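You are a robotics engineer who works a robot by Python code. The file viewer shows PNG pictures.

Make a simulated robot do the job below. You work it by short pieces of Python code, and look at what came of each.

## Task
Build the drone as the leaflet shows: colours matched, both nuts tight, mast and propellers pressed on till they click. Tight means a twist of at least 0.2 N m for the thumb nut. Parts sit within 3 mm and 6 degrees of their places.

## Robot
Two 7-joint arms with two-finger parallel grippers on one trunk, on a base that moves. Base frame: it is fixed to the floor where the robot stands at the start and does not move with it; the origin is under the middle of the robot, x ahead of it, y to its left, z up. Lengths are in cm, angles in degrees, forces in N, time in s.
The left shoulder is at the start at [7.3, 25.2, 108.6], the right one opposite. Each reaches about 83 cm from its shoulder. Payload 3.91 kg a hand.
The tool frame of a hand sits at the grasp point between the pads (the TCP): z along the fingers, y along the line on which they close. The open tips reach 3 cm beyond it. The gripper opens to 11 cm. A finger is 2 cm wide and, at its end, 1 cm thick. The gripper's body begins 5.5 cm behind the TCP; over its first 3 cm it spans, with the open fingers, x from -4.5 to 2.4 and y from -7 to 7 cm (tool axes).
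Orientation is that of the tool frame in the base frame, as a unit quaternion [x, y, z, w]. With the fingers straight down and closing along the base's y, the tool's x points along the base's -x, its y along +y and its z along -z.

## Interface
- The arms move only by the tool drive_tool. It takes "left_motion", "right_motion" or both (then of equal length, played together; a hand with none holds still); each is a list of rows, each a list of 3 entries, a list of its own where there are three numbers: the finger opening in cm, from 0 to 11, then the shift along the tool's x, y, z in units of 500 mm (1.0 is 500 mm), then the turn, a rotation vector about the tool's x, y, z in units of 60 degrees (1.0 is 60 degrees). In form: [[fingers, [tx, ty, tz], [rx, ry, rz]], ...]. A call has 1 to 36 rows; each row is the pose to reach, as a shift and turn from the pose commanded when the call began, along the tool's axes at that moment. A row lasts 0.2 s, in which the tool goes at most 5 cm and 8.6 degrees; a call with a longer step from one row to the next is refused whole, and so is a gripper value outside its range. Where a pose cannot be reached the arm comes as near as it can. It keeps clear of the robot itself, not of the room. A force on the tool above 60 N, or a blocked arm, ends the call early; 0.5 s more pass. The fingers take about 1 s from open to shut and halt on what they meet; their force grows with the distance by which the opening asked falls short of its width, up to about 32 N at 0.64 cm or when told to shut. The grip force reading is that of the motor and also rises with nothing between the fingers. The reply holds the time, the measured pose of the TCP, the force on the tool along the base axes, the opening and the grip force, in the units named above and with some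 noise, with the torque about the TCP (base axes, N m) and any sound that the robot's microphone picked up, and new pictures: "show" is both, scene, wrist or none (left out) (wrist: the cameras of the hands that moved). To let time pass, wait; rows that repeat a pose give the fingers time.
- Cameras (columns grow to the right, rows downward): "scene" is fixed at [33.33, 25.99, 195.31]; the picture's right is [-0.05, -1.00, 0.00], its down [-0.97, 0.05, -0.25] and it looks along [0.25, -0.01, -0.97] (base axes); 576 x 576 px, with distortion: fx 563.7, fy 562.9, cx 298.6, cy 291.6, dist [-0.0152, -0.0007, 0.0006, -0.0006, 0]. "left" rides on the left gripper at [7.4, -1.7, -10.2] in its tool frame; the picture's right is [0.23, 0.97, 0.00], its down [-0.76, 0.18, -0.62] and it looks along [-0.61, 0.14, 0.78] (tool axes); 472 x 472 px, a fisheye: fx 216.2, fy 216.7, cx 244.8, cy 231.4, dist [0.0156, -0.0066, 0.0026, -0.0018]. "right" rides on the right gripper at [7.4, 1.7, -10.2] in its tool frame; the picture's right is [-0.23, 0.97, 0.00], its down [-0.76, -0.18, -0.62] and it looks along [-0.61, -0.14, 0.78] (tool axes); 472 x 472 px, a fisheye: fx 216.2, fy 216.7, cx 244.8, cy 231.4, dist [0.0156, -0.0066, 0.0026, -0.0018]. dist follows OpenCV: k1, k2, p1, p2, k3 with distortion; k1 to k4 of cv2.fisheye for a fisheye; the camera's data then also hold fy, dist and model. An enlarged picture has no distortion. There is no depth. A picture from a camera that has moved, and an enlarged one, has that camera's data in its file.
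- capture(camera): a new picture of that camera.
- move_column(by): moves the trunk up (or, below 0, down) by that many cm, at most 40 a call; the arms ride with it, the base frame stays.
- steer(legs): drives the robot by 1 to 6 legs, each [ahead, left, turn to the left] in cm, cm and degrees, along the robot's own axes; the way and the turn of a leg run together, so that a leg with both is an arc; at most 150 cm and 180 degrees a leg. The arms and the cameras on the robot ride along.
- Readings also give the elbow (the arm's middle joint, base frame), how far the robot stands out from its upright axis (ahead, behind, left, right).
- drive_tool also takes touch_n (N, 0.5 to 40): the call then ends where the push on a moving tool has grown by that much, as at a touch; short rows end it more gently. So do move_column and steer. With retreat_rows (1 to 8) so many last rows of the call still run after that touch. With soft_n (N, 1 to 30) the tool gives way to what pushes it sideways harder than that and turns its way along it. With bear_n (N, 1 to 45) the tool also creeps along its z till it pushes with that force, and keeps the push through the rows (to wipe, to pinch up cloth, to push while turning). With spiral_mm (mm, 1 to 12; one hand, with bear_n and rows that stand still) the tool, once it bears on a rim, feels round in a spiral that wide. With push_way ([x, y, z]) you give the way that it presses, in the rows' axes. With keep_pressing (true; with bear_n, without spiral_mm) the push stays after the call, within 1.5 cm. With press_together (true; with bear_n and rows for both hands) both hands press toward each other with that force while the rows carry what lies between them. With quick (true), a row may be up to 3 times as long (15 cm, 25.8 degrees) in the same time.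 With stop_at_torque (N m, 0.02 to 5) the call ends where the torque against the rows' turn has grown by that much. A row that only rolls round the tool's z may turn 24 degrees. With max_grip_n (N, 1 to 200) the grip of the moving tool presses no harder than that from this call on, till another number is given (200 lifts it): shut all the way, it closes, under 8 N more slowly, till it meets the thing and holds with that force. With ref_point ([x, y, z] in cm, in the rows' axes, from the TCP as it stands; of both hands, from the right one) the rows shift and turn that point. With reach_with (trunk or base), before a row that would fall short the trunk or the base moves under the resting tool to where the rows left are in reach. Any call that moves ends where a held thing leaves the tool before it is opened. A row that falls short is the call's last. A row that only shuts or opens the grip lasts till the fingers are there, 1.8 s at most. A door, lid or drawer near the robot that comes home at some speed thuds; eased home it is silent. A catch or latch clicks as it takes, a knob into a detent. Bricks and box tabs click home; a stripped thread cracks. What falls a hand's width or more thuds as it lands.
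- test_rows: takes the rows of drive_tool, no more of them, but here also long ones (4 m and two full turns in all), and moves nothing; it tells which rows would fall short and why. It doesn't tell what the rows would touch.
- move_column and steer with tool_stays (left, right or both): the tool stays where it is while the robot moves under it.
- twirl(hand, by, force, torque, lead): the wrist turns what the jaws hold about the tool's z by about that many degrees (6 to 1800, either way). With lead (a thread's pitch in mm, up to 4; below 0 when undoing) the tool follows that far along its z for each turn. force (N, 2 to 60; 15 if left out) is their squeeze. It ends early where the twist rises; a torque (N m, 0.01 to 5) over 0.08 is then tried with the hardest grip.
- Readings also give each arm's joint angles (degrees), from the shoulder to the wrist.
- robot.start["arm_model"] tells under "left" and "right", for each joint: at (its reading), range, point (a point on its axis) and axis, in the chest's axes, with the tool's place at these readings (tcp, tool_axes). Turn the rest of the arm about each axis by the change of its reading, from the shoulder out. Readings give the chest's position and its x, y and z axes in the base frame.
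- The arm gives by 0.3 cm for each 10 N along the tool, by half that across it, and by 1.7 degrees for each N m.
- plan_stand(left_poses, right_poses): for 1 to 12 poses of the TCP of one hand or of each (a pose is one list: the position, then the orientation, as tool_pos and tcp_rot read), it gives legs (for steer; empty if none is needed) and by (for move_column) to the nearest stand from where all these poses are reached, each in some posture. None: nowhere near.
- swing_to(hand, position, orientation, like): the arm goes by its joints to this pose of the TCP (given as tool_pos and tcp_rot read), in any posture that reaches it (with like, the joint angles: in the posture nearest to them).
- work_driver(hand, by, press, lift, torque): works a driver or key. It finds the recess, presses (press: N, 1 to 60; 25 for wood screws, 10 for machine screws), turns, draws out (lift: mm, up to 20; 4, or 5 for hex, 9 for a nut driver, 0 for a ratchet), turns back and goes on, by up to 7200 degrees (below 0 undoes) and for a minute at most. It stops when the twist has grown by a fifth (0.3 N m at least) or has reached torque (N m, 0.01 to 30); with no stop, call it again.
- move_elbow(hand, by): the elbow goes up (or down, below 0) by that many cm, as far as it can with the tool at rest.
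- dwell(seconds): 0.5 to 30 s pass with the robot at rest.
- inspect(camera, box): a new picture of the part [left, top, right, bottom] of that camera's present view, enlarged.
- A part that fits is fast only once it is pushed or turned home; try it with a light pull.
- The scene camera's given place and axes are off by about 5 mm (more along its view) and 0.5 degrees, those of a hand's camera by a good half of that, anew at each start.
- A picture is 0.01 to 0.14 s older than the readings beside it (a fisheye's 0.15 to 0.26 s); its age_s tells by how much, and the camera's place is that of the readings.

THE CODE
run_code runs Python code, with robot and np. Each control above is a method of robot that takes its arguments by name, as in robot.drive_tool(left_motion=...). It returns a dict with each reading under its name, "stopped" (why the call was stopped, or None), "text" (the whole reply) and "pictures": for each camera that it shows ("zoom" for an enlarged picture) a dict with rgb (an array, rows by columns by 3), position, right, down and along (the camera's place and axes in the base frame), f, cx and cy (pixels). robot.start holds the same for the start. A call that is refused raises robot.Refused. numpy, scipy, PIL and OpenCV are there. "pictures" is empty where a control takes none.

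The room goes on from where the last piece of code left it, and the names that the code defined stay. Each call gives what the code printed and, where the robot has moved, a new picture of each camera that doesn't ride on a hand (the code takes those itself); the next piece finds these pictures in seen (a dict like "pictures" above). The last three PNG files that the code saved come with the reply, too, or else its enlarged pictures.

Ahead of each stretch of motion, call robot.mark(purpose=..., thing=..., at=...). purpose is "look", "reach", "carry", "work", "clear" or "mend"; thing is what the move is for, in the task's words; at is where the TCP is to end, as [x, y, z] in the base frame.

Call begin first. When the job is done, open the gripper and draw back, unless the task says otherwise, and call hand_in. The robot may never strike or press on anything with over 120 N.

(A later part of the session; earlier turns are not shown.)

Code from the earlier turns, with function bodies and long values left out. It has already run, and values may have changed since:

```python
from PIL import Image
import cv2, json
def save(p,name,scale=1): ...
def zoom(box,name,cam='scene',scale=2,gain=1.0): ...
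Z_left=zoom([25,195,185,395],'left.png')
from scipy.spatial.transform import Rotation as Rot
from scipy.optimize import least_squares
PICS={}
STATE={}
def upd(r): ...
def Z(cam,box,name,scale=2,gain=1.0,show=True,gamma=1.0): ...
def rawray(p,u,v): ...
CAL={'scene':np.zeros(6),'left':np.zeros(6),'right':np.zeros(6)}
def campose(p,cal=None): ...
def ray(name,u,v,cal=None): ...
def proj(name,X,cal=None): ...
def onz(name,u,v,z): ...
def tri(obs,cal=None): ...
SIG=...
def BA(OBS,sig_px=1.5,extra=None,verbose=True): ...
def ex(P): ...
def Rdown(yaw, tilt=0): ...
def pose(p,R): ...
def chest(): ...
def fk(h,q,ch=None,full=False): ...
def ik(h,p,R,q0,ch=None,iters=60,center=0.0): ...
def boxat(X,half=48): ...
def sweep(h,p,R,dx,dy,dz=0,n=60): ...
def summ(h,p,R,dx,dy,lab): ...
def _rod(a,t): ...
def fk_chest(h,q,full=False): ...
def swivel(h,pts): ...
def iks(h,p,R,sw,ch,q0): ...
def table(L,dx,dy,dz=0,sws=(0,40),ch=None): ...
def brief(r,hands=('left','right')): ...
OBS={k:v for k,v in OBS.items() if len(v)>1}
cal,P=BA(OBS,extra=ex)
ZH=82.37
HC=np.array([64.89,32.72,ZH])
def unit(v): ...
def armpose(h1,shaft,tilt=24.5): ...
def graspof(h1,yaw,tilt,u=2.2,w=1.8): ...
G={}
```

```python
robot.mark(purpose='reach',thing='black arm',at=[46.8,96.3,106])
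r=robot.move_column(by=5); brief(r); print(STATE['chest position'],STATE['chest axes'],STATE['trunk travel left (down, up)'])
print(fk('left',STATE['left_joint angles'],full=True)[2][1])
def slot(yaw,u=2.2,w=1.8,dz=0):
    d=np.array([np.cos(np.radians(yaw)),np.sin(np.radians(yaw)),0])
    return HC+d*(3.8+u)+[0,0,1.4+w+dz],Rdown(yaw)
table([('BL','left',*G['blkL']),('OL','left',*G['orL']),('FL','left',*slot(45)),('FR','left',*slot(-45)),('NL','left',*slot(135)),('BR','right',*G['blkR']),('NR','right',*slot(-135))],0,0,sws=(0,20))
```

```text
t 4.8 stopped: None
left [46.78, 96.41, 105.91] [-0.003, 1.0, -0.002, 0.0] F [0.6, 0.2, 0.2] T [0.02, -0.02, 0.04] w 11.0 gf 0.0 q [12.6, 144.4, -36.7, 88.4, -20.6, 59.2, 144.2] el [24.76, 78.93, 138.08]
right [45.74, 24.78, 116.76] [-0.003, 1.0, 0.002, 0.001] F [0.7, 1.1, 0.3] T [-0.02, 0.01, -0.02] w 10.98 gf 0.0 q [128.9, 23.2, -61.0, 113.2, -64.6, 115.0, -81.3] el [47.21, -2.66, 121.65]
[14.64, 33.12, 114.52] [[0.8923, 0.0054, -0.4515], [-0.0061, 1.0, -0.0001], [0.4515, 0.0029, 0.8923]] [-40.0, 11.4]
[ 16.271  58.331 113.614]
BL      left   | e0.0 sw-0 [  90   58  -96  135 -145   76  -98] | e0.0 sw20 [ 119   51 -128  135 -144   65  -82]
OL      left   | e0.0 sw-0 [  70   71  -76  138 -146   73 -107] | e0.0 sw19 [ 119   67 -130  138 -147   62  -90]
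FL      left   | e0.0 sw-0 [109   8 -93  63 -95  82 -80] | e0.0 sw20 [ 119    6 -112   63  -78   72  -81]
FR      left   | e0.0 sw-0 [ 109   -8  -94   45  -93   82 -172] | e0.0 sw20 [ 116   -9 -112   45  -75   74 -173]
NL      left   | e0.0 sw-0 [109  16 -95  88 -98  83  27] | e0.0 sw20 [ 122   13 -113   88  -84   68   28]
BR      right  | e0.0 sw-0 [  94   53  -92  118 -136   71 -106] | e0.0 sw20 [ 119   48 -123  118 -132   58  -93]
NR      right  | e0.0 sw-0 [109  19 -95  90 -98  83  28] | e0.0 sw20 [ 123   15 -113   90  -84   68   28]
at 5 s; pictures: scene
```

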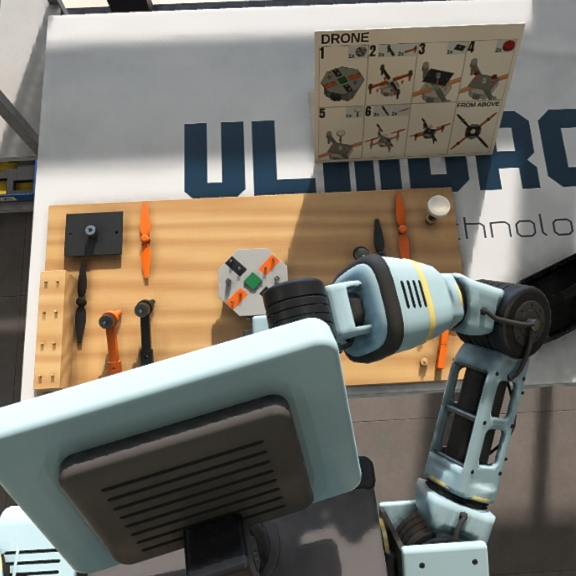

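```python
from scipy.spatial.transform import Slerp, RotationSpline
from scipy.interpolate import PchipInterpolator
def mount(h):
    s=1 if h=='left' else -1; a=np.radians(13.13)*s; b=np.radians(38.5)
    Rz=Rot.from_euler('z',-a).as_matrix()
    return Rz@np.array([7.6,0,-10.2]), Rz@np.array([[0,1,0],[-np.cos(b),0,-np.sin(b)],[-np.sin(b),0,np.cos(b)]]).T
def toolof(p):
    t,M=mount(p['cam']); R=np.stack([p['right'],p['down'],p['along']],1); U,_,Vt=np.linalg.svd(R); R=U@Vt@M.T
    return np.array(p['position'])-R@t, Rot.from_matrix(R)
MS=[]
def here(h):
    p=dict(robot.capture(camera=h)['pictures'][h],cam=h,scale=2); PICS[h]=p; t,R=toolof(p)
    return t,R
def logm(h):
    t,R=here(h); Rr=Rot.from_quat(STATE[h+'_tcp_rot'])
    MS.append((h,R.inv().apply(np.array(STATE[h+'_tool_pos'])-t),np.degrees((R.inv()*Rr).as_rotvec()))); return t,R
def path(h,wps,vmax=4.0,wmax=8.0,start=None,w0=None,n=None,ease=True):
    """wps: list of (pos,Rot,width); smooth path through them -> list of (pos,Rot,width)"""
    p0,R0=start or here(h); w0=WID[h] if w0 is None else w0
    Ps=[np.array(p0)]+[np.array(w[0],float) for w in wps]; Rs=[R0]+[w[1] for w in wps]; Ws=[w0]+[w[2] for w in wps]
    d=[max(np.linalg.norm(Ps[i+1]-Ps[i])/vmax,np.degrees((Rs[i].inv()*Rs[i+1]).magnitude())/wmax,.05) for i in range(len(wps))]
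    T=np.concatenate([[0],np.cumsum(d)]); fp=PchipInterpolator(T,np.array(Ps)); fr=Slerp(T,Rot.concatenate(Rs))
    tt=np.linspace(0,T[-1],600); pp=fp(tt); rr=fr(tt)
    ds=np.maximum(np.linalg.norm(np.diff(pp,axis=0),axis=1)/vmax,np.degrees((rr[:-1].inv()*rr[1:]).magnitude())/wmax)+1e-6
    S=np.concatenate([[0],np.cumsum(ds)])
    N=n or max(2,int(np.ceil(S[-1]+(1.6 if ease else 0))))
    v=np.ones(N)
    if ease and N>=4: v[0]=.5; v[-1]=.3; v[-2]=.7
    elif ease: v[-1]=.5
    s=np.cumsum(v)/v.sum()*S[-1]; ts=np.clip(np.interp(s,S,tt),0,T[-1])
    return [(fp(t),fr(t),float(np.interp(t,T,Ws))) for t in ts],(np.array(p0),R0)
def rows_of(pts,ref):
    p0,R0=ref
    return [[round(float(np.clip(w,0,11)),3),(R0.inv().apply(p-p0)/50).tolist(),(np.degrees((R0.inv()*R).as_rotvec())/60).tolist()] for p,R,w in pts]
WID={'left':11.,'right':11.}
def ypr(R):
    A=(R*Rot.from_quat([0,1,0,0]).inv()).as_euler('ZYX',degrees=True); return np.round([A[0],-A[1],A[2]],2)
def report(h,tgt=None):
    t,R=logm(h); print(h,'at',t,'yaw/tilt/roll',ypr(R),('err %s %s'%(t-tgt[0],np.degrees((R*tgt[1].inv()).as_rotvec())) if tgt else '')); return t,R
def go(h,wps,vmax=4.0,wmax=8.0,hold=0,n=None,test=True,ease=True,**kw):
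    pts,ref=path(h,wps,vmax,wmax,n=n,ease=ease); pts+= [pts[-1]]*hold; rows=rows_of(pts,ref)
    if test:
        tr=robot.test_rows(**{h+'_motion':rows})
        if 'every row is in reach' not in tr['text']: print('NOT MOVED:',tr['text']); return None
    r=robot.drive_tool(**{h+'_motion':rows},**kw); WID[h]=wps[-1][2]; print(len(rows),'rows'); brief(r,[h]); report(h,wps[-1]); return r
for h in('left','right'): report(h)
print(MS)
pg,Rg=G['blkL']; pre=pg+[2.0,0,13]; Rpre=Rdown(-3.15,10)
q1,e,sw=iks('left',pre,Rpre,5,chest(),np.array([90,58,-96,135,35,-76,82.])); print(q1,e,sw)
q0=np.array(STATE['left_joint angles'])
for s in np.linspace(0,1,9):
    P_,T_,pts,_=fk('left',q0+(q1-q0)*s,full=True); print(P_,T_[:,2],pts[3])
```

```text
left at [ 46.82   96.333 105.966] yaw/tilt/roll [ 0.35  0.11 -0.27] 
right at [ 45.951  24.795 116.93 ] yaw/tilt/roll [0.36 0.11 0.14] 
[('left', array([0.04 , 0.077, 0.056]), array([-0.04 ,  0.109,  0.001])), ('right', array([ 0.212, -0.014,  0.17 ]), array([-0.085, -0.004,  0.013]))]
[122.622  55.672 -99.252 130.554  79.999 -81.345  72.323] 6.66211147301224e-13 4.9999999999249365
[ 46.756  96.419 105.91 ] [ 0.002 -0.003 -1.   ] [ 24.873  79.217 138.239]
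[ 48.375  97.326 102.684] [ 0.43  -0.126 -0.894] [ 18.432  84.006 134.892]
[51.077 97.23  99.55 ] [ 0.716 -0.112 -0.689] [ 14.262  87.743 129.347]
[54.401 95.035 95.809] [ 0.835 -0.033 -0.548] [ 13.055  90.294 122.813]
[58.081 89.328 91.965] [ 0.839  0.002 -0.545] [ 14.916  91.579 116.662]
[60.946 79.961 89.488] [ 0.764 -0.059 -0.643] [ 19.358  91.571 112.164]
[61.096 68.936 89.291] [ 0.608 -0.166 -0.777] [ 25.409  90.295 110.246]
[57.593 59.761 90.919] [ 0.385 -0.186 -0.904] [ 31.811  87.824 111.328]
[51.731 55.466 93.586] [ 0.173 -0.01  -0.985] [ 37.266  84.275 115.262]
at 5 s; pictures: none, as the robot has not moved
```

```python
pre=pg+[2.0,0,17.5]
q1,e,sw=iks('left',pre,Rpre,10,chest(),q1); print(q1,e)
robot.mark(purpose='reach',thing='black arm',at=pg.tolist())
r=robot.swing_to(hand='left',position=pre.tolist(),orientation=Rpre.as_quat().tolist(),like=q1.tolist()); brief(r); report('left',(pre,Rpre)); save(PICS['left'],'left.png',2)
```

```text
[ 136.999   54.742 -106.565  130.289   89.331  -79.363   71.296] 1.0398864481972557e-10
t 10.1 stopped: None
left [51.7, 55.45, 98.07] [0.027, 0.996, -0.003, 0.085] F [0.3, 0.0, -0.5] T [0.0, -0.02, -0.01] w 11.0 gf 0.1 q [133.8, 55.5, -102.4, 130.3, 89.0, -81.9, 70.9] el [36.71, 84.03, 118.72]
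right [45.69, 24.74, 116.88] [-0.003, 1.0, 0.002, 0.002] F [-0.3, -0.2, -0.1] T [0.0, -0.02, 0.02] w 10.98 gf 0.1 q [129.4, 23.1, -61.1, 113.0, -64.3, 115.0, -81.3] el [47.47, -2.59, 121.91]
left at [51.716 55.505 98.185] yaw/tilt/roll [-3.23  9.82  0.11] err [-0.015  0.039  0.099] [ 0.121  0.175 -0.058]
at 10 s; pictures: scene, left.png
```

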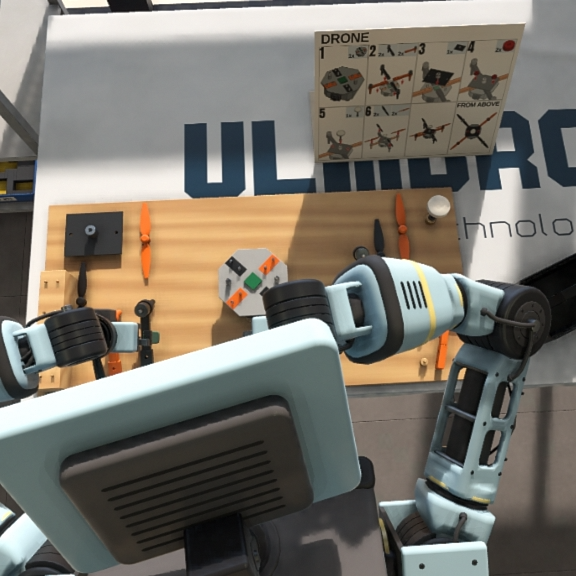

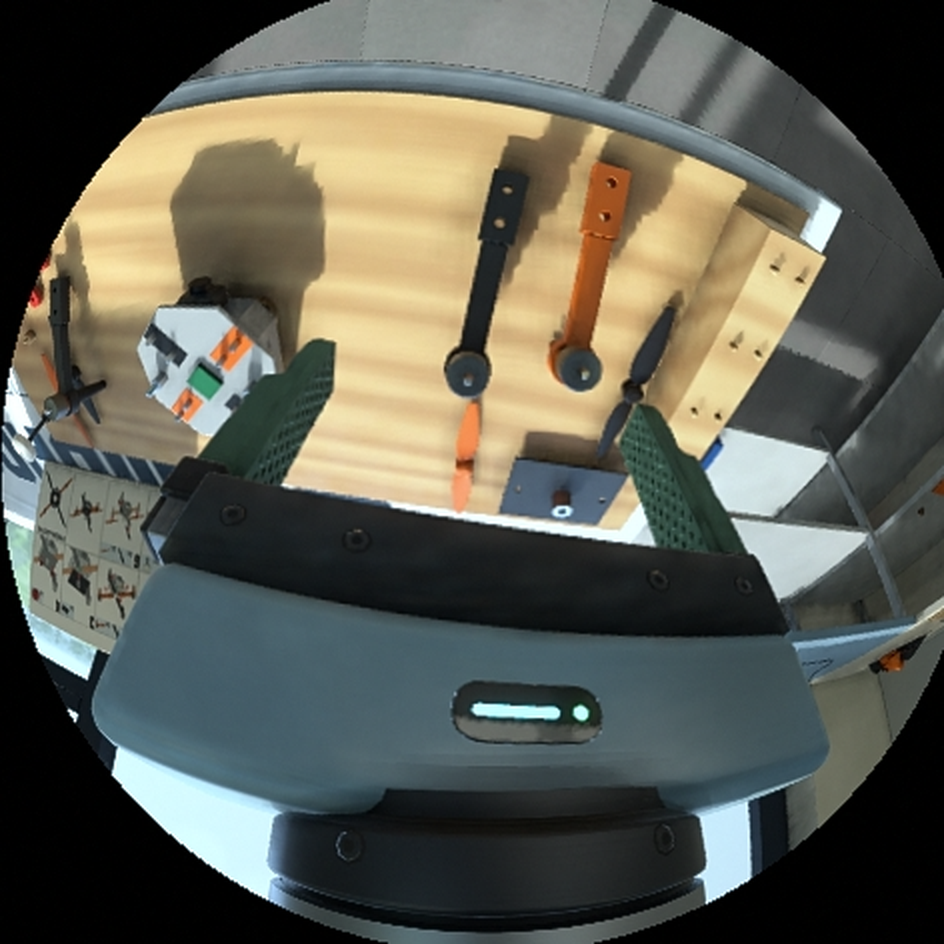

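```python
def ZA(cam,X,half,name,**kw):
    if cam=='scene': u,v=proj('s0',np.array(X,float))
    else:
        here(cam); u,v=proj(cam,np.array(X,float))/2
    return Z(cam,[u-half,v-half,u+half,v+half],name,**kw)
def mark(name,pts,out=None,gain=1.0,gamma=1.0,lines=()):
    p=PICS[name]; im=np.array(Image.fromarray(np.clip(255*(p['rgb']*gain/255.)**gamma,0,255).astype(np.uint8)).resize((p['rgb'].shape[1]*p['scale'],)*2,Image.LANCZOS))
    for X in pts:
        u,v=proj(name,np.array(X,float))
        if abs(u)<5000 and abs(v)<5000: cv2.drawMarker(im,(int(round(u)),int(round(v))),(0,255,255),cv2.MARKER_CROSS,11,1)
    for Ls in lines:
        uv=proj(name,np.array(Ls,float)); cv2.polylines(im,[np.round(uv*8).astype(np.int32)],False,(255,0,255),1,cv2.LINE_AA,3)
    Image.fromarray(im).save((out or name)+'.png')
ZA('left',[49,58.7,78.5],42,'L2a'); ZA('left',[68,62,80],62,'L2b'); Z('left',[150,130,340,270],'L2f')
print(proj('L2a',np.array([P[k] for k in['A_blkL_h1','A_blkL_h2','A_orL_h1','A_orL_h2']])))
print(proj('L2b',np.array([P[k] for k in['blkL_shaft','orL_shaft','plate_boss','plate_h','pol_top']])))
```

```text
[[240.241 473.218]
 [207.42  645.623]
 [677.872 404.398]
 [633.762 585.228]]
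[[195.569 305.221]
 [619.949 273.316]
 [545.575 760.433]
 [385.041 684.314]
 [193.675 623.661]]
at 10 s; pictures: L2a.png, L2b.png, L2f.png
```

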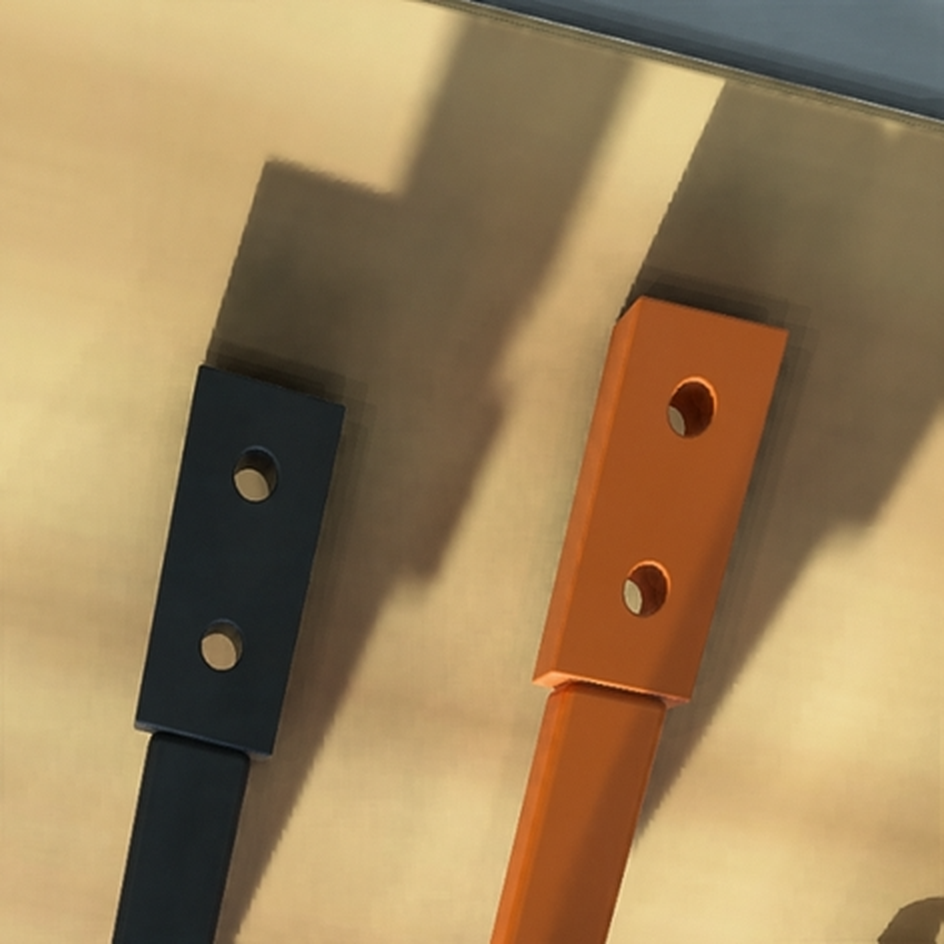

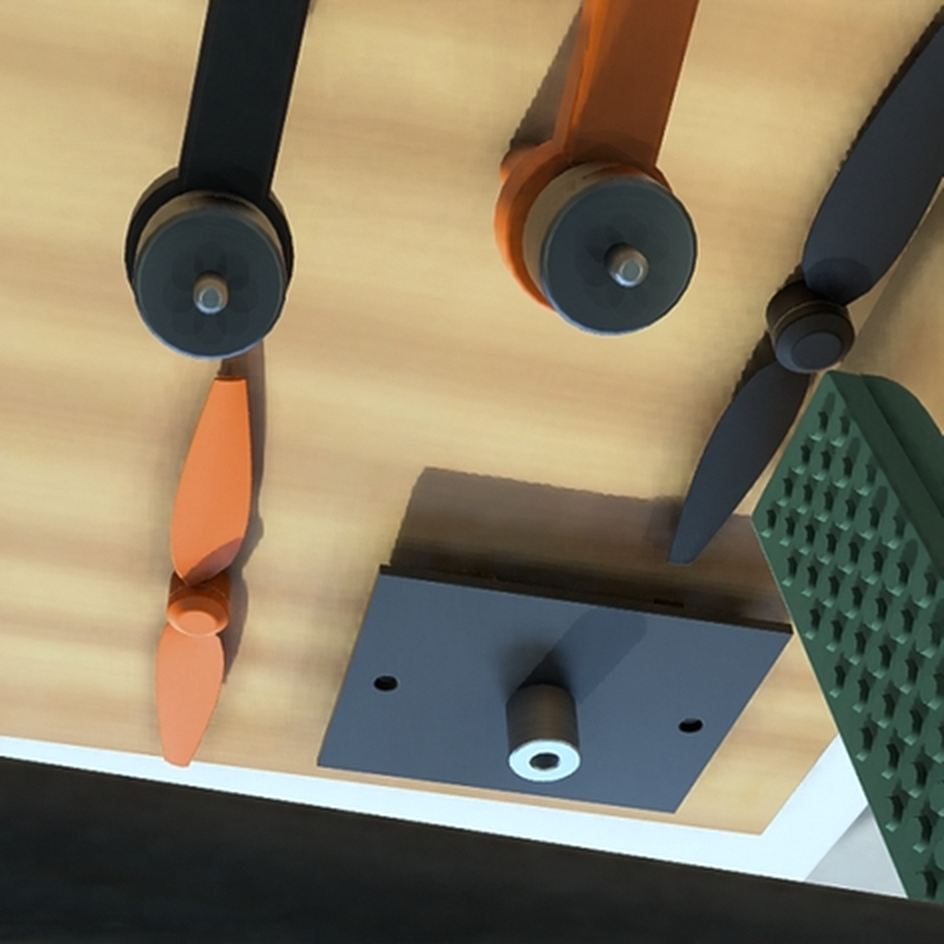

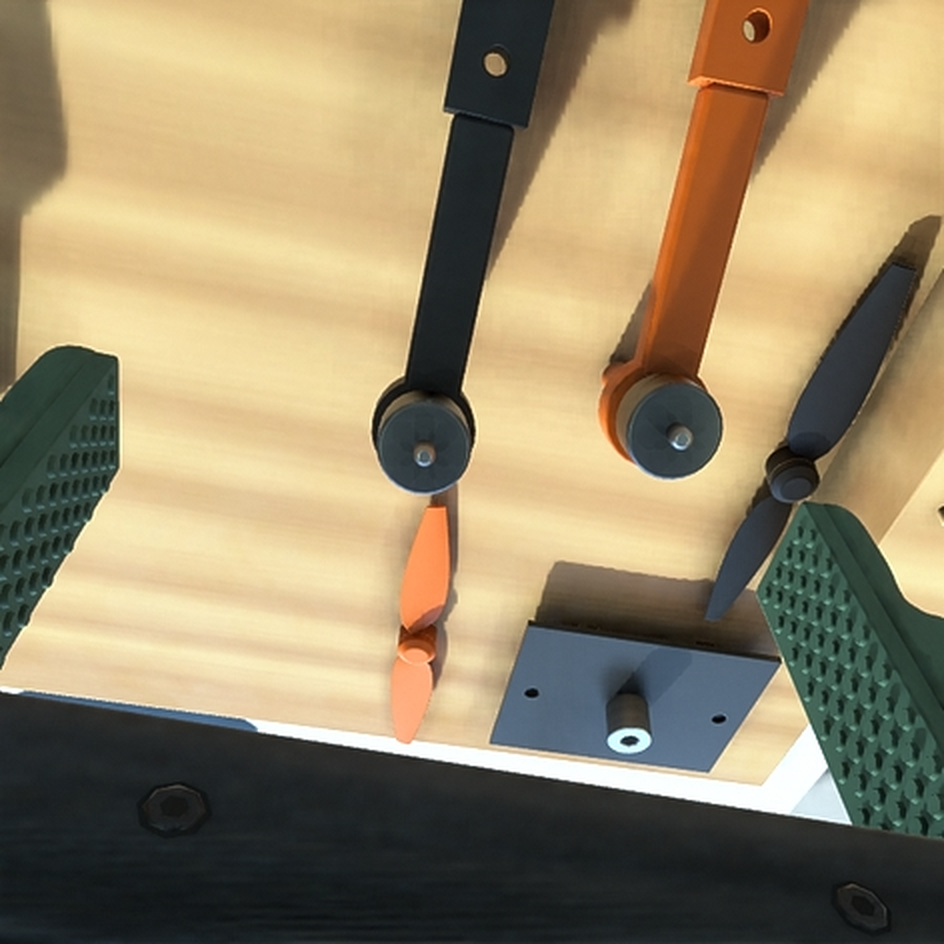

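```python
def add(name,d):
    for k,uv in d.items(): OBS.setdefault(k,[]).append((name,*uv))
add('L2a',{'A_blkL_h1':(256,475),'A_blkL_h2':(222,645),'A_orL_h1':(692,407),'A_orL_h2':(646,588),'blkL_c1':(344,406),'blkL_c2':(201,365),'orL_c1':(788,329),'orL_c2':(640,296),'orL_c3':(693,697),'orL_c4':(554,671),'orL_b4':(533,683)})
add('L2b',{'blkL_shaft':(210,298),'orL_shaft':(630,268),'plate_boss':(544,760),'plate_h':(385,683),'pol_top':(196,621),'plate_c':(317,765),'plate_c2':(381,573),'plate_h2':(690,726),'plate_c3':(675,813),'pbl_top':(818,350)})
add('S_plate',{'plate_h2':(311,606),'plate_c3':(255,360),'plate_h':(856,581),'plate_boss':(543,552),'plate_c':(932,329),'plate_c2':(919,835)})
add('left',{}) 
PICS['left0']=dict(Z_left,cam='scene',scale=2)
OBS={k:[(('left0' if n=='left' else n),u,v) for n,u,v in o] for k,o in OBS.items()}
add('left0',{'pbl_top':(430,607)})
TIPS=[('L2f',117,356,(1,-5.5,3)),('L2f',120,468,(-1,-5.5,3)),('L2f',807,503,(1,5.5,3)),('L2f',758,597,(-1,5.5,3))]
def intool(name,u,v,axis,val,cal=None):
    p=PICS[name]; t,R=toolof(p); o,d=ray(name,u,v,cal); o=R.inv().apply(o-t); d=R.inv().apply(d); return o+d*(val-o[axis])/d[axis]
for n,u,v,X in TIPS: print(intool(n,u,v,2,3.0),intool(n,u,v,1,X[1]))
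from scipy.sparse import lil_matrix
def vkey(n): p=PICS[n]; return (p['cam'],)+tuple(np.round(p['position'],2))
def BA2(OBS,st=.03,sr=.06,sig_px=1.3,extra=None,tips=(),verbose=True,pr=()):
    keys=list(OBS); X0=np.array([tri(OBS[k])[0] for k in keys]); cams=['scene','left','right']
    names=sorted({n for k in keys for n,_,_ in OBS[k]}); views=sorted({vkey(n) for n in names if PICS[n]['cam']!='scene'}); nv=len(views)
    byn={n:([i for i,k in enumerate(keys) for o in OBS[k] if o[0]==n],np.array([o[1:] for k in keys for o in OBS[k] if o[0]==n],float)) for n in names}
    def unpack(x): return {c:x[6*i:6*i+6] for i,c in enumerate(cams)}, x[18:18+6*nv].reshape(-1,6), x[18+6*nv:].reshape(-1,3)
    def calv(cal,V,n):
        c=PICS[n]['cam']; return {c:cal[c]+(V[views.index(vkey(n))] if c!='scene' else 0)}
    def f(x):
        cal,V,X=unpack(x); res=[cal[c]/SIG[c] for c in cams]+[(V/np.array([st]*3+[np.radians(sr)]*3)).ravel()]
        for n,(ix,uv) in byn.items(): res.append(((proj(n,X[ix],calv(cal,V,n))-uv)/sig_px).ravel())
        for n,u,v,T in tips:
            t,R=toolof(PICS[n]); res.append((proj(n,t+R.apply(T),cal)-[u,v])/4)
        if extra: res.append(np.ravel(extra(dict(zip(keys,X)))))
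        return np.concatenate(res)
    s=least_squares(f,np.concatenate([CAL[c] for c in cams]+[np.zeros(6*nv),X0.ravel()]),loss='soft_l1',f_scale=2.5,x_scale='jac',max_nfev=25)
    cal,V,X=unpack(s.x); P=dict(zip(keys,X)); print('cost',s.cost,len(s.fun))
    for c in cams: print(c,cal[c][:3],np.degrees(cal[c][3:]))
    for v,d in zip(views,V): print(v[0],np.array(v[1:]),d[:3],np.degrees(d[3:]))
    for k in keys:
        e=[round(float(np.linalg.norm(proj(n,P[k],calv(cal,V,n))-[u,v])),1) for n,u,v in OBS[k]]
        if verbose or max(e)>3.5 or k in pr: print(k,P[k],e)
    return cal,P
key=('A_blkL_h1','A_blkL_h2','blkL_shaft','A_orL_h1','orL_shaft','blkR_h1','blkR_shaft','studL','studR','pin_fl1','m_nr_a','rack_b','boardNR','plate_boss')
cal,P=BA2(OBS,st=.003,sr=.005,extra=ex,verbose=False,pr=key)
for n,u,v,X in TIPS: print(intool(n,u,v,2,3.0,cal),intool(n,u,v,1,X[1],cal))
cal,P=BA2(OBS,st=.06,sr=.1,extra=ex,verbose=False,pr=key)
for n,u,v,X in TIPS: print(intool(n,u,v,2,3.0,cal),intool(n,u,v,1,X[1],cal))
```

```text
[ 1.249 -5.394  3.   ] [ 1.073 -5.5    3.363]
[-0.668 -5.366  3.   ] [-0.959 -5.5    3.463]
[1.197 5.775 3.   ] [1.445 5.5   2.493]
[-0.798  5.78   3.   ] [-0.469  5.5    2.483]
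cost 141.2325849501717 520
scene [-0.097  0.077  1.052] [0.319 0.512 0.04 ]
left [ 0.095 -0.097  0.554] [-0.698  0.192  0.183]
right [0.302 0.073 1.252] [-0.317  0.098 -0.207]
left [ 29.62  61.37 111.28] [0.003 0.003 0.001] [-0.006  0.006 -0.001]
left [ 39.41  94.46 111.3 ] [ 0.001 -0.003 -0.001] [ 0.006 -0.002  0.005]
left [ 42.6   54.27 106.97] [-0.004 -0.     0.   ] [ 0.    -0.004 -0.003]
right [ 28.25  -6.65 122.31] [ 0.    -0.002 -0.   ] [ 0.004 -0.     0.   ]
right [ 38.29  26.32 122.21] [-0.     0.002  0.   ] [-0.004  0.    -0.   ]
A_blkL_h1 [49.333 55.764 77.334] [0.9, 3.0, 2.4, 2.0, 0.4, 1.0]
A_blkL_h2 [51.502 55.651 78.327] [0.3, 2.8, 1.7, 0.2, 2.4, 0.7]
A_orL_h1 [47.305 62.171 77.354] [0.6, 3.2, 1.6, 1.2, 1.7, 1.5]
rack_b [45.82  71.874 75.781] [1.0, 1.1]
boardNR [ 44.044 -12.783  75.797] [1.6, 1.3]
plate_boss [79.655 67.91  79.583] [1.2, 1.2, 1.9, 1.1]
studL [65.661 37.93  84.415] [0.1, 0.2, 0.1]
orL_c3 [50.696 63.355 78.937] [2.0, 1.3, 5.0, 1.4, 2.9]
blkL_c1 [48.318 56.981 76.782] [1.8, 5.0, 1.5, 1.0]
blkL_c2 [48.228 54.642 76.783] [0.6, 3.8, 1.9, 2.0]
blkL_shaft [59.573 55.21  85.414] [3.2, 2.0, 4.0, 1.2]
orL_shaft [57.554 62.128 85.418] [2.8, 2.1, 0.4, 1.3]
blkR_h1 [58.741 10.072 77.536] [0.1, 0.2]
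blkR_shaft [69.001 10.151 85.451] [0.3, 0.6]
pbr_top [71.576  5.113 77.375] [1.1, 3.7, 1.1]
pin_fl1 [68.397 35.629 82.891] [0.7, 0.8]
studR [65.66  27.959 84.495] [0.7, 1.6, 1.0]
m_nr_a [64.573 30.273 81.804] [0.6, 1.1, 0.6]
[ 0.916 -5.206  3.   ] [ 0.411 -5.5    4.027]
[-0.909 -5.175  3.   ] [-1.638 -5.5    4.147]
[0.887 5.416 3.   ] [0.812 5.5   3.152]
[-1.019  5.435  3.   ] [-1.095  5.5    3.118]
cost 80.37531860531072 520
scene [-0.02  -0.099  0.576] [-0.044  0.554  0.021]
left [ 0.076  0.098 -0.312] [-0.125  0.141  0.131]
right [0.005 0.039 0.442] [-0.096  0.109 -0.154]
left [ 29.62  61.37 111.28] [0.033 0.001 0.023] [-0.058 -0.022  0.089]
left [ 39.41  94.46 111.3 ] [ 0.031 -0.023 -0.004] [0.147 0.033 0.056]
left [ 42.6   54.27 106.97] [-0.063  0.027 -0.036] [-0.093  0.008 -0.138]
right [ 28.25  -6.65 122.31] [ 0.022 -0.025 -0.019] [ 0.004 -0.025 -0.005]
right [ 38.29  26.32 122.21] [-0.022  0.027  0.042] [-0.017  0.04  -0.016]
A_blkL_h1 [48.579 55.524 78.101] [0.4, 1.4, 0.7, 1.6, 0.5, 0.6]
A_blkL_h2 [50.752 55.418 79.072] [0.1, 1.3, 0.5, 0.5, 1.6, 0.3]
A_orL_h1 [46.552 61.916 78.114] [1.2, 1.1, 0.3, 0.7, 1.1, 0.6]
rack_b [45.125 71.674 76.387] [0.6, 0.6]
boardNR [ 43.28  -12.875  76.389] [0.2, 0.2]
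plate_boss [78.828 67.659 80.116] [1.2, 0.3, 1.3, 0.8]
studL [64.931 37.768 85.007] [0.6, 0.8, 0.9]
orL_c3 [49.955 63.115 79.646] [2.1, 2.6, 4.0, 0.9, 2.4]
blkL_shaft [58.875 55.003 86.061] [1.7, 1.5, 3.8, 0.4]
orL_shaft [56.856 61.912 86.051] [1.6, 1.3, 0.3, 0.9]
blkR_h1 [58.     9.973 78.129] [0.1, 0.3]
blkR_shaft [68.272 10.059 86.002] [0.2, 0.4]
pin_fl1 [67.62  35.466 83.544] [0.8, 0.9]
studR [64.927 27.825 85.098] [1.1, 1.5, 0.6]
m_nr_a [63.826 30.133 82.426] [0.9, 1.3, 0.5]
[ 1.045 -5.573  3.   ] [ 1.167 -5.5    2.746]
[-0.876 -5.534  3.   ] [-0.801 -5.5    2.88 ]
[1.036 5.656 3.   ] [1.174 5.5   2.713]
[-0.965  5.665  3.   ] [-0.774  5.5    2.696]
at 10 s; pictures: none, as the robot has not moved
```

```python
cal,P=BA2(OBS,st=.06,sr=.1,extra=ex,verbose=False,tips=[(n,u,v,(X[0],X[1]*5.55/5.5,3)) for n,u,v,X in TIPS],pr=key); CAL.update(cal)
for k in('blkL','orL','blkR'):
    h1=P.get('A_'+k+'_h1',P.get(k+'_h1')); a=armpose(h1,P[k+'_shaft'],24.3); G[k]=graspof(*a); print(k,a,G[k][0])
pg,Rg=G['blkL']
r=go('left',[(pg+[-.6,0,4.5],Rdown(ypr(Rg)[0],22),4.4),(pg,Rg,4.2)],vmax=3.2)
Z('left',[165,105,325,265],'L3a',gain=1.3,gamma=.7)
```

```text
cost 81.35038565550781 528
scene [-0.019 -0.127  0.661] [-0.003  0.572  0.018]
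left [ 0.027  0.107 -0.168] [-0.155  0.121  0.106]
right [-0.003  0.072  0.566] [-0.131  0.1   -0.159]
left [ 29.62  61.37 111.28] [0.032 0.004 0.021] [-0.063 -0.025  0.097]
left [ 39.41  94.46 111.3 ] [ 0.03  -0.023 -0.003] [0.146 0.033 0.059]
left [ 42.6   54.27 106.97] [-0.059  0.023 -0.04 ] [-0.088  0.012 -0.134]
right [ 28.25  -6.65 122.31] [ 0.02  -0.022 -0.02 ] [ 0.003 -0.027 -0.005]
right [ 38.29  26.32 122.21] [-0.02   0.026  0.046] [-0.02   0.041 -0.016]
A_blkL_h1 [48.71  55.484 78.011] [0.5, 1.4, 0.7, 1.6, 0.5, 0.6]
A_blkL_h2 [50.883 55.378 78.984] [0.1, 1.3, 0.5, 0.5, 1.6, 0.3]
A_orL_h1 [46.683 61.877 78.023] [1.2, 1.1, 0.3, 0.7, 1.1, 0.6]
rack_b [45.255 71.631 76.3  ] [0.6, 0.6]
boardNR [ 43.412 -12.928  76.303] [0.2, 0.2]
plate_boss [78.964 67.623 80.036] [1.2, 0.3, 1.3, 0.8]
studL [65.059 37.728 84.933] [0.6, 0.8, 0.9]
orL_c3 [50.085 63.077 79.556] [2.1, 2.5, 4.0, 0.9, 2.4]
blkL_shaft [59.002 54.966 85.979] [1.7, 1.5, 3.8, 0.4]
orL_shaft [56.983 61.876 85.966] [1.6, 1.3, 0.3, 0.9]
blkR_h1 [58.132  9.927 78.058] [0.1, 0.3]
blkR_shaft [68.4   10.015 85.939] [0.2, 0.4]
pin_fl1 [67.75  35.425 83.472] [0.8, 0.9]
studR [65.056 27.784 85.028] [1.1, 1.5, 0.6]
m_nr_a [63.955 30.091 82.353] [0.9, 1.3, 0.5]
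blkL (array([48.71 , 55.484, 78.011]), np.float64(-2.882991916395303), 24.3) [49.973 55.42  80.557]
orL (array([46.683, 61.877, 78.023]), np.float64(-0.00430081799689309), 24.3) [47.947 61.877 80.569]
blkR (array([58.132,  9.927, 78.058]), np.float64(0.49133740050397867), 24.3) [59.396  9.938 80.604]
8 rows
t 12.2 stopped: None
  >> left joints allow a turn about the tool's z of: [280.0, -90.0]
left [50.12, 55.42, 80.35] [0.023, 0.977, -0.003, 0.211] F [-0.1, -0.1, 0.1] T [0.01, 0.01, -0.01] w 4.23 gf 0.1 q [107.5, 54.5, -116.1, 133.7, 35.8, -69.2, 91.4] el [36.9, 83.61, 109.05]
left at [50.047 55.453 80.485] yaw/tilt/roll [-2.78 24.42  0.05] err [ 0.074  0.032 -0.072] [ 0.043 -0.127  0.127]
at 12 s; pictures: scene, L3a.png
```

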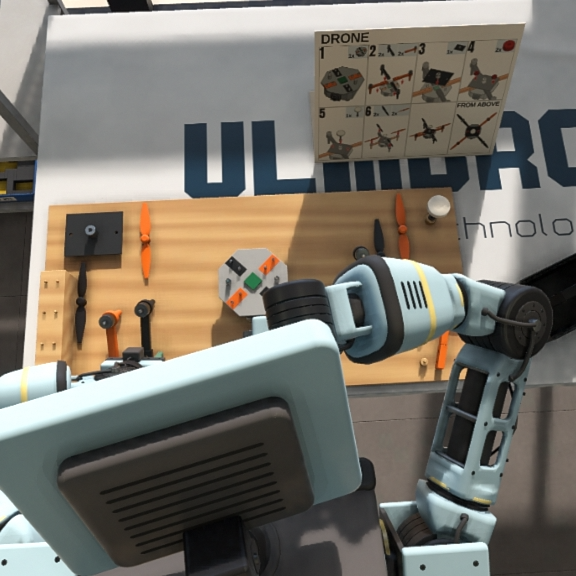

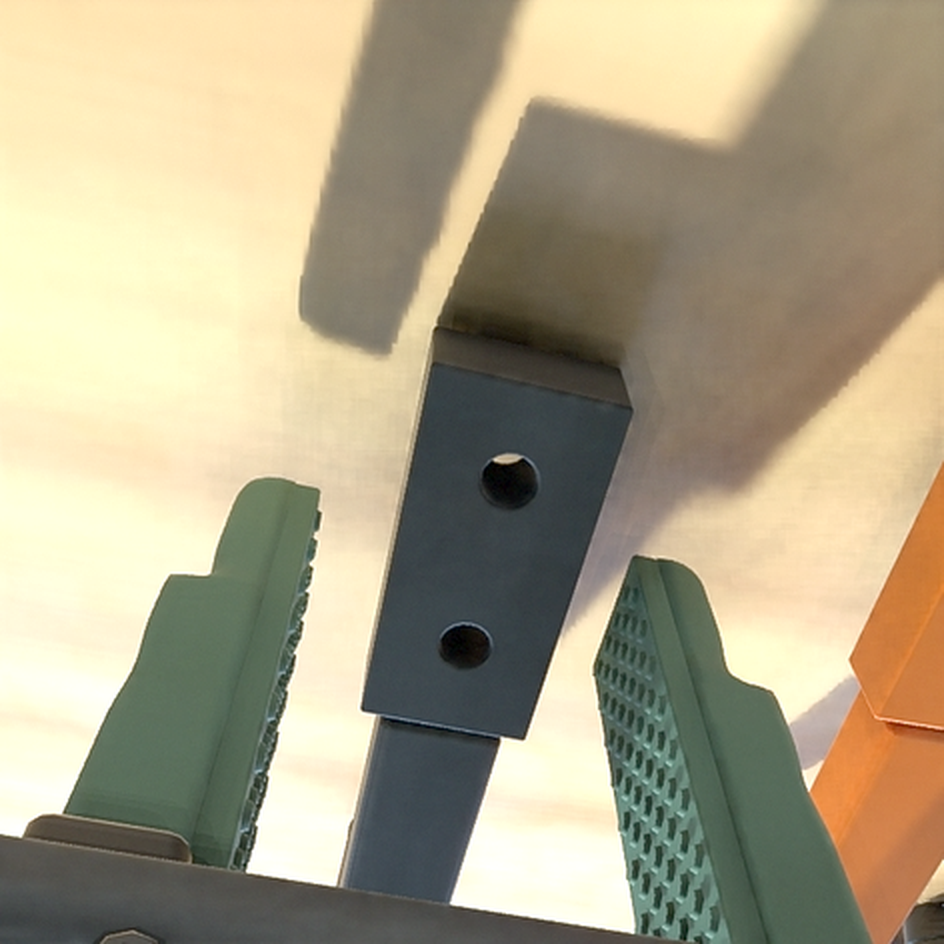

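```python
add('L3a',{'A_blkL_h1':(510,481),'A_blkL_h2':(466,645),'blkL_c1':(632,408),'blkL_c2':(432,363),'blkL_c3':(526,740),'blkL_c4':(362,710),'blkL_b1':(621,367),'blkL_b2':(437,326)})
add('L2a',{'blkL_c3':(272,753),'blkL_c4':(135,722)}); add('S_bl',{'blkL_c3':(519,709),'blkL_c4':(655,705),'blkL_b2':(686,958)}); add('L1a',{'blkL_c3':(186,447),'blkL_c4':(90,422),'blkL_b1':(233,286)})
TIPS2=[(n,u,v,(X[0],X[1]*5.55/5.5,3)) for n,u,v,X in TIPS]+[('L3a',319,489,(1,-2.16,3)),('L3a',635,556,(1,2.16,3)),('L3a',594,672,(-1,2.16,3))]
cal,P=BA2(OBS,st=.06,sr=.1,extra=ex,verbose=False,tips=TIPS2,pr=key); CAL.update(cal)
for n,u,v,X in TIPS2: print(intool(n,u,v,2,3.0,cal))
t,R=toolof(PICS['L3a'])
for k in ['A_blkL_h1','A_blkL_h2','blkL_c1','blkL_c2','blkL_c3','blkL_c4','blkL_b1','blkL_b2','blkL_shaft','blkL_foot']: print(k,R.inv().apply(P[k]-t))
```

```text
cost 88.10549088669362 572
scene [-0.065 -0.087  0.694] [ 0.031  0.573 -0.003]
left [ 0.036  0.089 -0.148] [-0.188  0.11   0.097]
right [0.04  0.075 0.589] [-0.155  0.112 -0.173]
left [ 29.62  61.37 111.28] [0.035 0.011 0.027] [-0.074 -0.005  0.082]
left [39.02 54.25 86.71] [-0.024 -0.012 -0.015] [ 0.007 -0.053  0.031]
left [ 39.41  94.46 111.3 ] [ 0.036 -0.016 -0.002] [0.166 0.045 0.034]
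left [ 42.6   54.27 106.97] [-0.046  0.025 -0.036] [-0.108  0.034 -0.134]
right [ 28.25  -6.65 122.31] [ 0.025 -0.02  -0.018] [-0.002 -0.026 -0.005]
right [ 38.29  26.32 122.21] [-0.022  0.024  0.044] [-0.019  0.041 -0.018]
A_blkL_h1 [48.732 55.511 78.005] [0.2, 1.2, 0.9, 1.5, 0.4, 0.8, 0.6]
A_blkL_h2 [50.904 55.408 78.981] [0.1, 1.2, 0.6, 0.5, 1.6, 0.4, 0.5]
A_orL_h1 [46.706 61.9   78.021] [1.3, 1.1, 0.4, 0.6, 1.1, 0.6]
rack_b [45.277 71.651 76.297] [0.5, 0.5]
boardNR [ 43.466 -12.885  76.3  ] [0.2, 0.2]
plate_boss [78.977 67.658 80.049] [1.2, 0.3, 1.4, 0.8]
studL [65.084 37.768 84.939] [0.6, 0.8, 0.9]
orL_c3 [50.106 63.1   79.557] [2.0, 2.6, 4.0, 0.9, 2.5]
blkL_shaft [59.018 54.997 85.978] [1.9, 1.4, 3.7, 0.6]
orL_shaft [56.998 61.904 85.963] [1.8, 1.2, 0.3, 1.1]
blkR_h1 [58.172  9.971 78.062] [0.1, 0.3]
blkR_shaft [68.434 10.063 85.947] [0.2, 0.4]
pin_fl1 [67.776 35.467 83.478] [0.8, 0.9]
studR [65.082 27.826 85.037] [1.1, 1.5, 0.6]
m_nr_a [63.983 30.132 82.362] [0.9, 1.2, 0.5]
[ 0.986 -5.561  3.   ]
[-0.919 -5.523  3.   ]
[0.981 5.562 3.   ]
[-1.002  5.573  3.   ]
[ 0.984 -2.23   3.   ]
[0.987 2.178 3.   ]
[-1.   2.2  3. ]
A_blkL_h1 [ 2.224 -0.007  1.714]
A_blkL_h2 [-0.16  -0.005  1.724]
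blkL_c1 [3.409 1.144 1.735]
blkL_c2 [ 3.386 -1.19   1.737]
blkL_c3 [-1.498  1.168  1.696]
blkL_c4 [-1.545 -1.177  1.747]
blkL_b1 [3.407 1.156 3.08 ]
blkL_b2 [ 3.395 -1.177  3.038]
blkL_shaft [-10.45   -0.019  -1.287]
blkL_foot [-10.502  -0.144   9.263]
at 12 s; pictures: none, as the robot has not moved
```

```python
hk=[k for k in P if k.startswith(('pin_','m_','green','oct','stud'))]
HC=np.array([*np.mean([P[k][:2] for k in P if k.startswith('pin_')],0),np.mean([P[k][2] for k in P if k.startswith('m_')])]); ZH=HC[2]; print(HC)
DIR={'fl':45,'fr':-45,'nl':135,'nr':-135}
for k in sorted(hk):
    d=P[k]-HC
    if k.startswith(('pin_','m_')): d=Rot.from_euler('z',-DIR[k.split('_')[1][:2]],degrees=True).apply(d)
    print(k,d,end='; ')
print()
t,R=here('left')
r=go('left',[(t+R.apply([0,0,-.14]),R,0)],n=2,hold=1,ease=False)
```

```text
[65.109 32.799 82.389]
green_f [1.916 0.01  0.454]; green_l [-0.025  1.928  0.43 ]; green_n [-1.923 -0.042  0.455]; green_r [-0.037 -1.937  0.428]; m_fl_a [ 2.721  1.085 -0.036]; m_fl_b [ 2.716 -1.068 -0.04 ]; m_fl_c [ 7.036 -1.072 -0.004]; m_fl_d [6.991 1.125 0.087]; m_fr_a [ 2.646 -1.131  0.139]; m_fr_b [2.665 1.057 0.053]; m_fr_d [ 7.002 -1.089  0.052]; m_nl_a [ 2.715 -1.06   0.028]; m_nl_b [ 2.701  1.098 -0.025]; m_nl_c [ 7.035  1.065 -0.084]; m_nl_d [ 7.03  -1.085 -0.024]; m_nr_a [ 2.681  1.09  -0.026]; m_nr_b [ 2.701 -1.079  0.003]; m_nr_c [ 7.047 -1.042 -0.06 ]; m_nr_d [ 7.035  1.104 -0.062]; oct_fl [7.082 2.985 0.068]; oct_fr [ 7.136 -2.965  0.002]; oct_l [-2.968  7.145 -0.089]; oct_lf [ 2.981  7.163 -0.066]; oct_nl [-7.124  2.957 -0.103]; oct_nr [-7.101 -3.    -0.113]; oct_rf [ 2.949 -7.136  0.104]; oct_rn [-2.944 -7.164 -0.045]; pin_fl1 [3.772 0.001 1.089]; pin_fl2 [6.172 0.02  1.081]; pin_fr1 [3.792 0.037 1.059]; pin_fr2 [ 6.148 -0.001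  1.157]; pin_nl1 [ 3.752 -0.006  1.001]; pin_nl2 [6.168 0.001 1.059]; pin_nr1 [3.795 0.001 1.133]; pin_nr2 [ 6.19  -0.001  1.183]; studL [-0.025  4.969  2.55 ]; studR [-0.027 -4.973  2.648]; 
3 rows
t 13.5 stopped: None
  >> left joints allow a turn about the tool's z of: [280.0, -90.0]
left [49.89, 55.37, 80.45] [0.024, 0.977, -0.004, 0.211] F [-0.1, -0.2, 0.4] T [-0.02, 0.06, 0.01] w 2.37 gf 31.0 q [108.7, 54.3, -117.0, 134.2, 36.2, -69.1, 92.0] el [37.47, 83.6, 109.35]
left at [49.929 55.375 80.492] yaw/tilt/roll [-2.8  24.26  0.02] err [-0.06  -0.081 -0.12 ] [-0.021  0.169 -0.03 ]
at 14 s; pictures: scene
```

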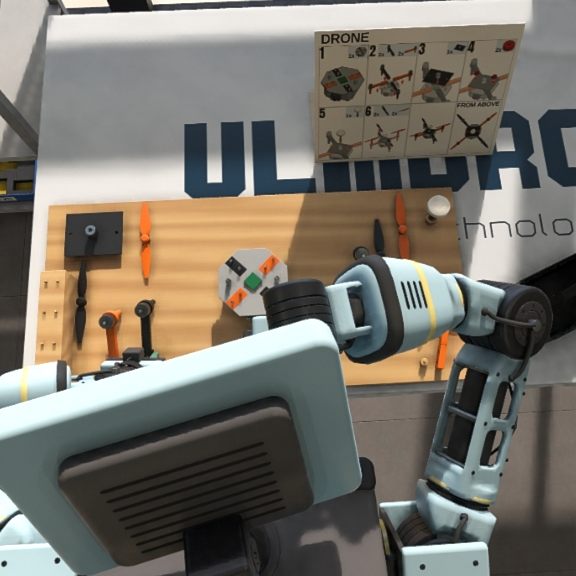

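```python
HUB={}
for s,a in DIR.items():
    Rz=Rot.from_euler('z',a,degrees=True)
    for k,v in {'pin_%s1':(3.78,0,1.09),'pin_%s2':(6.17,0,1.09)}.items(): HUB[k%s]=Rz.apply(v)
    for k,v in {'m_%s_il':(2.69,1.085,0),'m_%s_ir':(2.69,-1.085,0),'m_%s_ol':(7.03,1.085,0),'m_%s_or':(7.03,-1.085,0)}.items(): HUB[k%s]=Rz.apply(v)
HUB.update(green_f=(1.925,0,.44),green_n=(-1.925,0,.44),green_l=(0,1.925,.44),green_r=(0,-1.925,.44),studL=(0,4.97,2.6),studR=(0,-4.97,2.6),
 oct_fl=(7.14,2.96,0),oct_fr=(7.14,-2.96,0),oct_nl=(-7.14,2.96,0),oct_nr=(-7.14,-2.96,0),oct_lf=(2.96,7.14,0),oct_ln=(-2.96,7.14,0),oct_rf=(2.96,-7.14,0),oct_rn=(-2.96,-7.14,0))
HUB={k:np.array(v,float) for k,v in HUB.items()}
ARM=dict(h1=(0,0,0),h2=(2.39,0,0),c1=(-1.18,1.168,0),c2=(-1.18,-1.168,0),c3=(3.74,1.168,0),c4=(3.74,-1.168,0),b1=(-1.18,1.168,-1.34),b2=(-1.18,-1.168,-1.34),shaft=(12.67,0,3.03))
ARM={k:np.array(v,float) for k,v in ARM.items()}
CMD={'left':(np.array([49.97,55.40,80.51]),Rdown(-2.8,24.33))}
def meas(h):
    t,R=here(h); return (t+np.array(STATE[h+'_tool_pos']))/2, Rot.concatenate([R,Rot.from_quat(STATE[h+'_tcp_rot'])]).mean()
CMD['right']=meas('right')
def report(h,tgt=None):
    t,R=meas(h); print(h,'at',t,'yaw/tilt/roll',ypr(R),('err %s %s'%(t-tgt[0],np.degrees((R*tgt[1].inv()).as_rotvec())) if tgt else '')); return t,R
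def go(h,wps,vmax=4.0,wmax=8.0,hold=0,n=None,test=True,ease=True,dry=False,**kw):
    pts,ref=path(h,wps,vmax,wmax,n=n,ease=ease,start=CMD[h]); pts+= [pts[-1]]*hold; rows=rows_of(pts,ref)
    if test or dry:
        tr=robot.test_rows(**{h+'_motion':rows})
        if dry or 'every row is in reach' not in tr['text']: print('NOT MOVED:',len(rows),tr['text']); return None
    r=robot.drive_tool(**{h+'_motion':rows},**kw); WID[h]=wps[-1][2]; print(len(rows),'rows'); brief(r,[h]); m=report(h,wps[-1])
    free=(r['stopped'] is None and not any(k in kw for k in('bear_n','soft_n')) and np.linalg.norm(m[0]-wps[-1][0])<.6)
    CMD[h]=(np.array(wps[-1][0],float),wps[-1][1]) if free else m
    return r
t,R=CMD['left']
ps,Rs=slot(45,u=2.22,w=1.72,dz=2.0); print(ps)
robot.mark(purpose='carry',thing='black arm',at=slot(45)[0].tolist())
r=go('left',[(t+[.3,0,3],Rdown(-2.8,20),0),(t+[3,-2,10.5],Rdown(0,4),0),(ps+[-1.5,1,3.8],Rdown(42),0),(ps,Rs,0)],vmax=3.5)
Z('left',[135,35,365,265],'L4a',gain=1.15,gamma=.75); save(PICS['left'],'left.png',2)
```

```text
[69.366 37.056 87.509]
13 rows
t 16.6 stopped: None
  >> left joints allow a turn about the tool's z of: [270.0, -70.0]
left [69.28, 36.83, 87.75] [-0.382, 0.924, -0.001, -0.002] F [-0.4, -0.8, -0.3] T [-0.02, 0.06, 0.01] w 2.37 gf 31.4 q [115.6, 7.8, -102.2, 63.7, 94.8, -78.3, 100.2] el [49.49, 60.07, 112.56]
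left at [69.293 36.905 87.763] yaw/tilt/roll [44.99 -0.21 -0.08] err [-0.073 -0.15   0.254] [-0.202  0.088 -0.013]
at 17 s; pictures: scene, L4a.png, left.png
```

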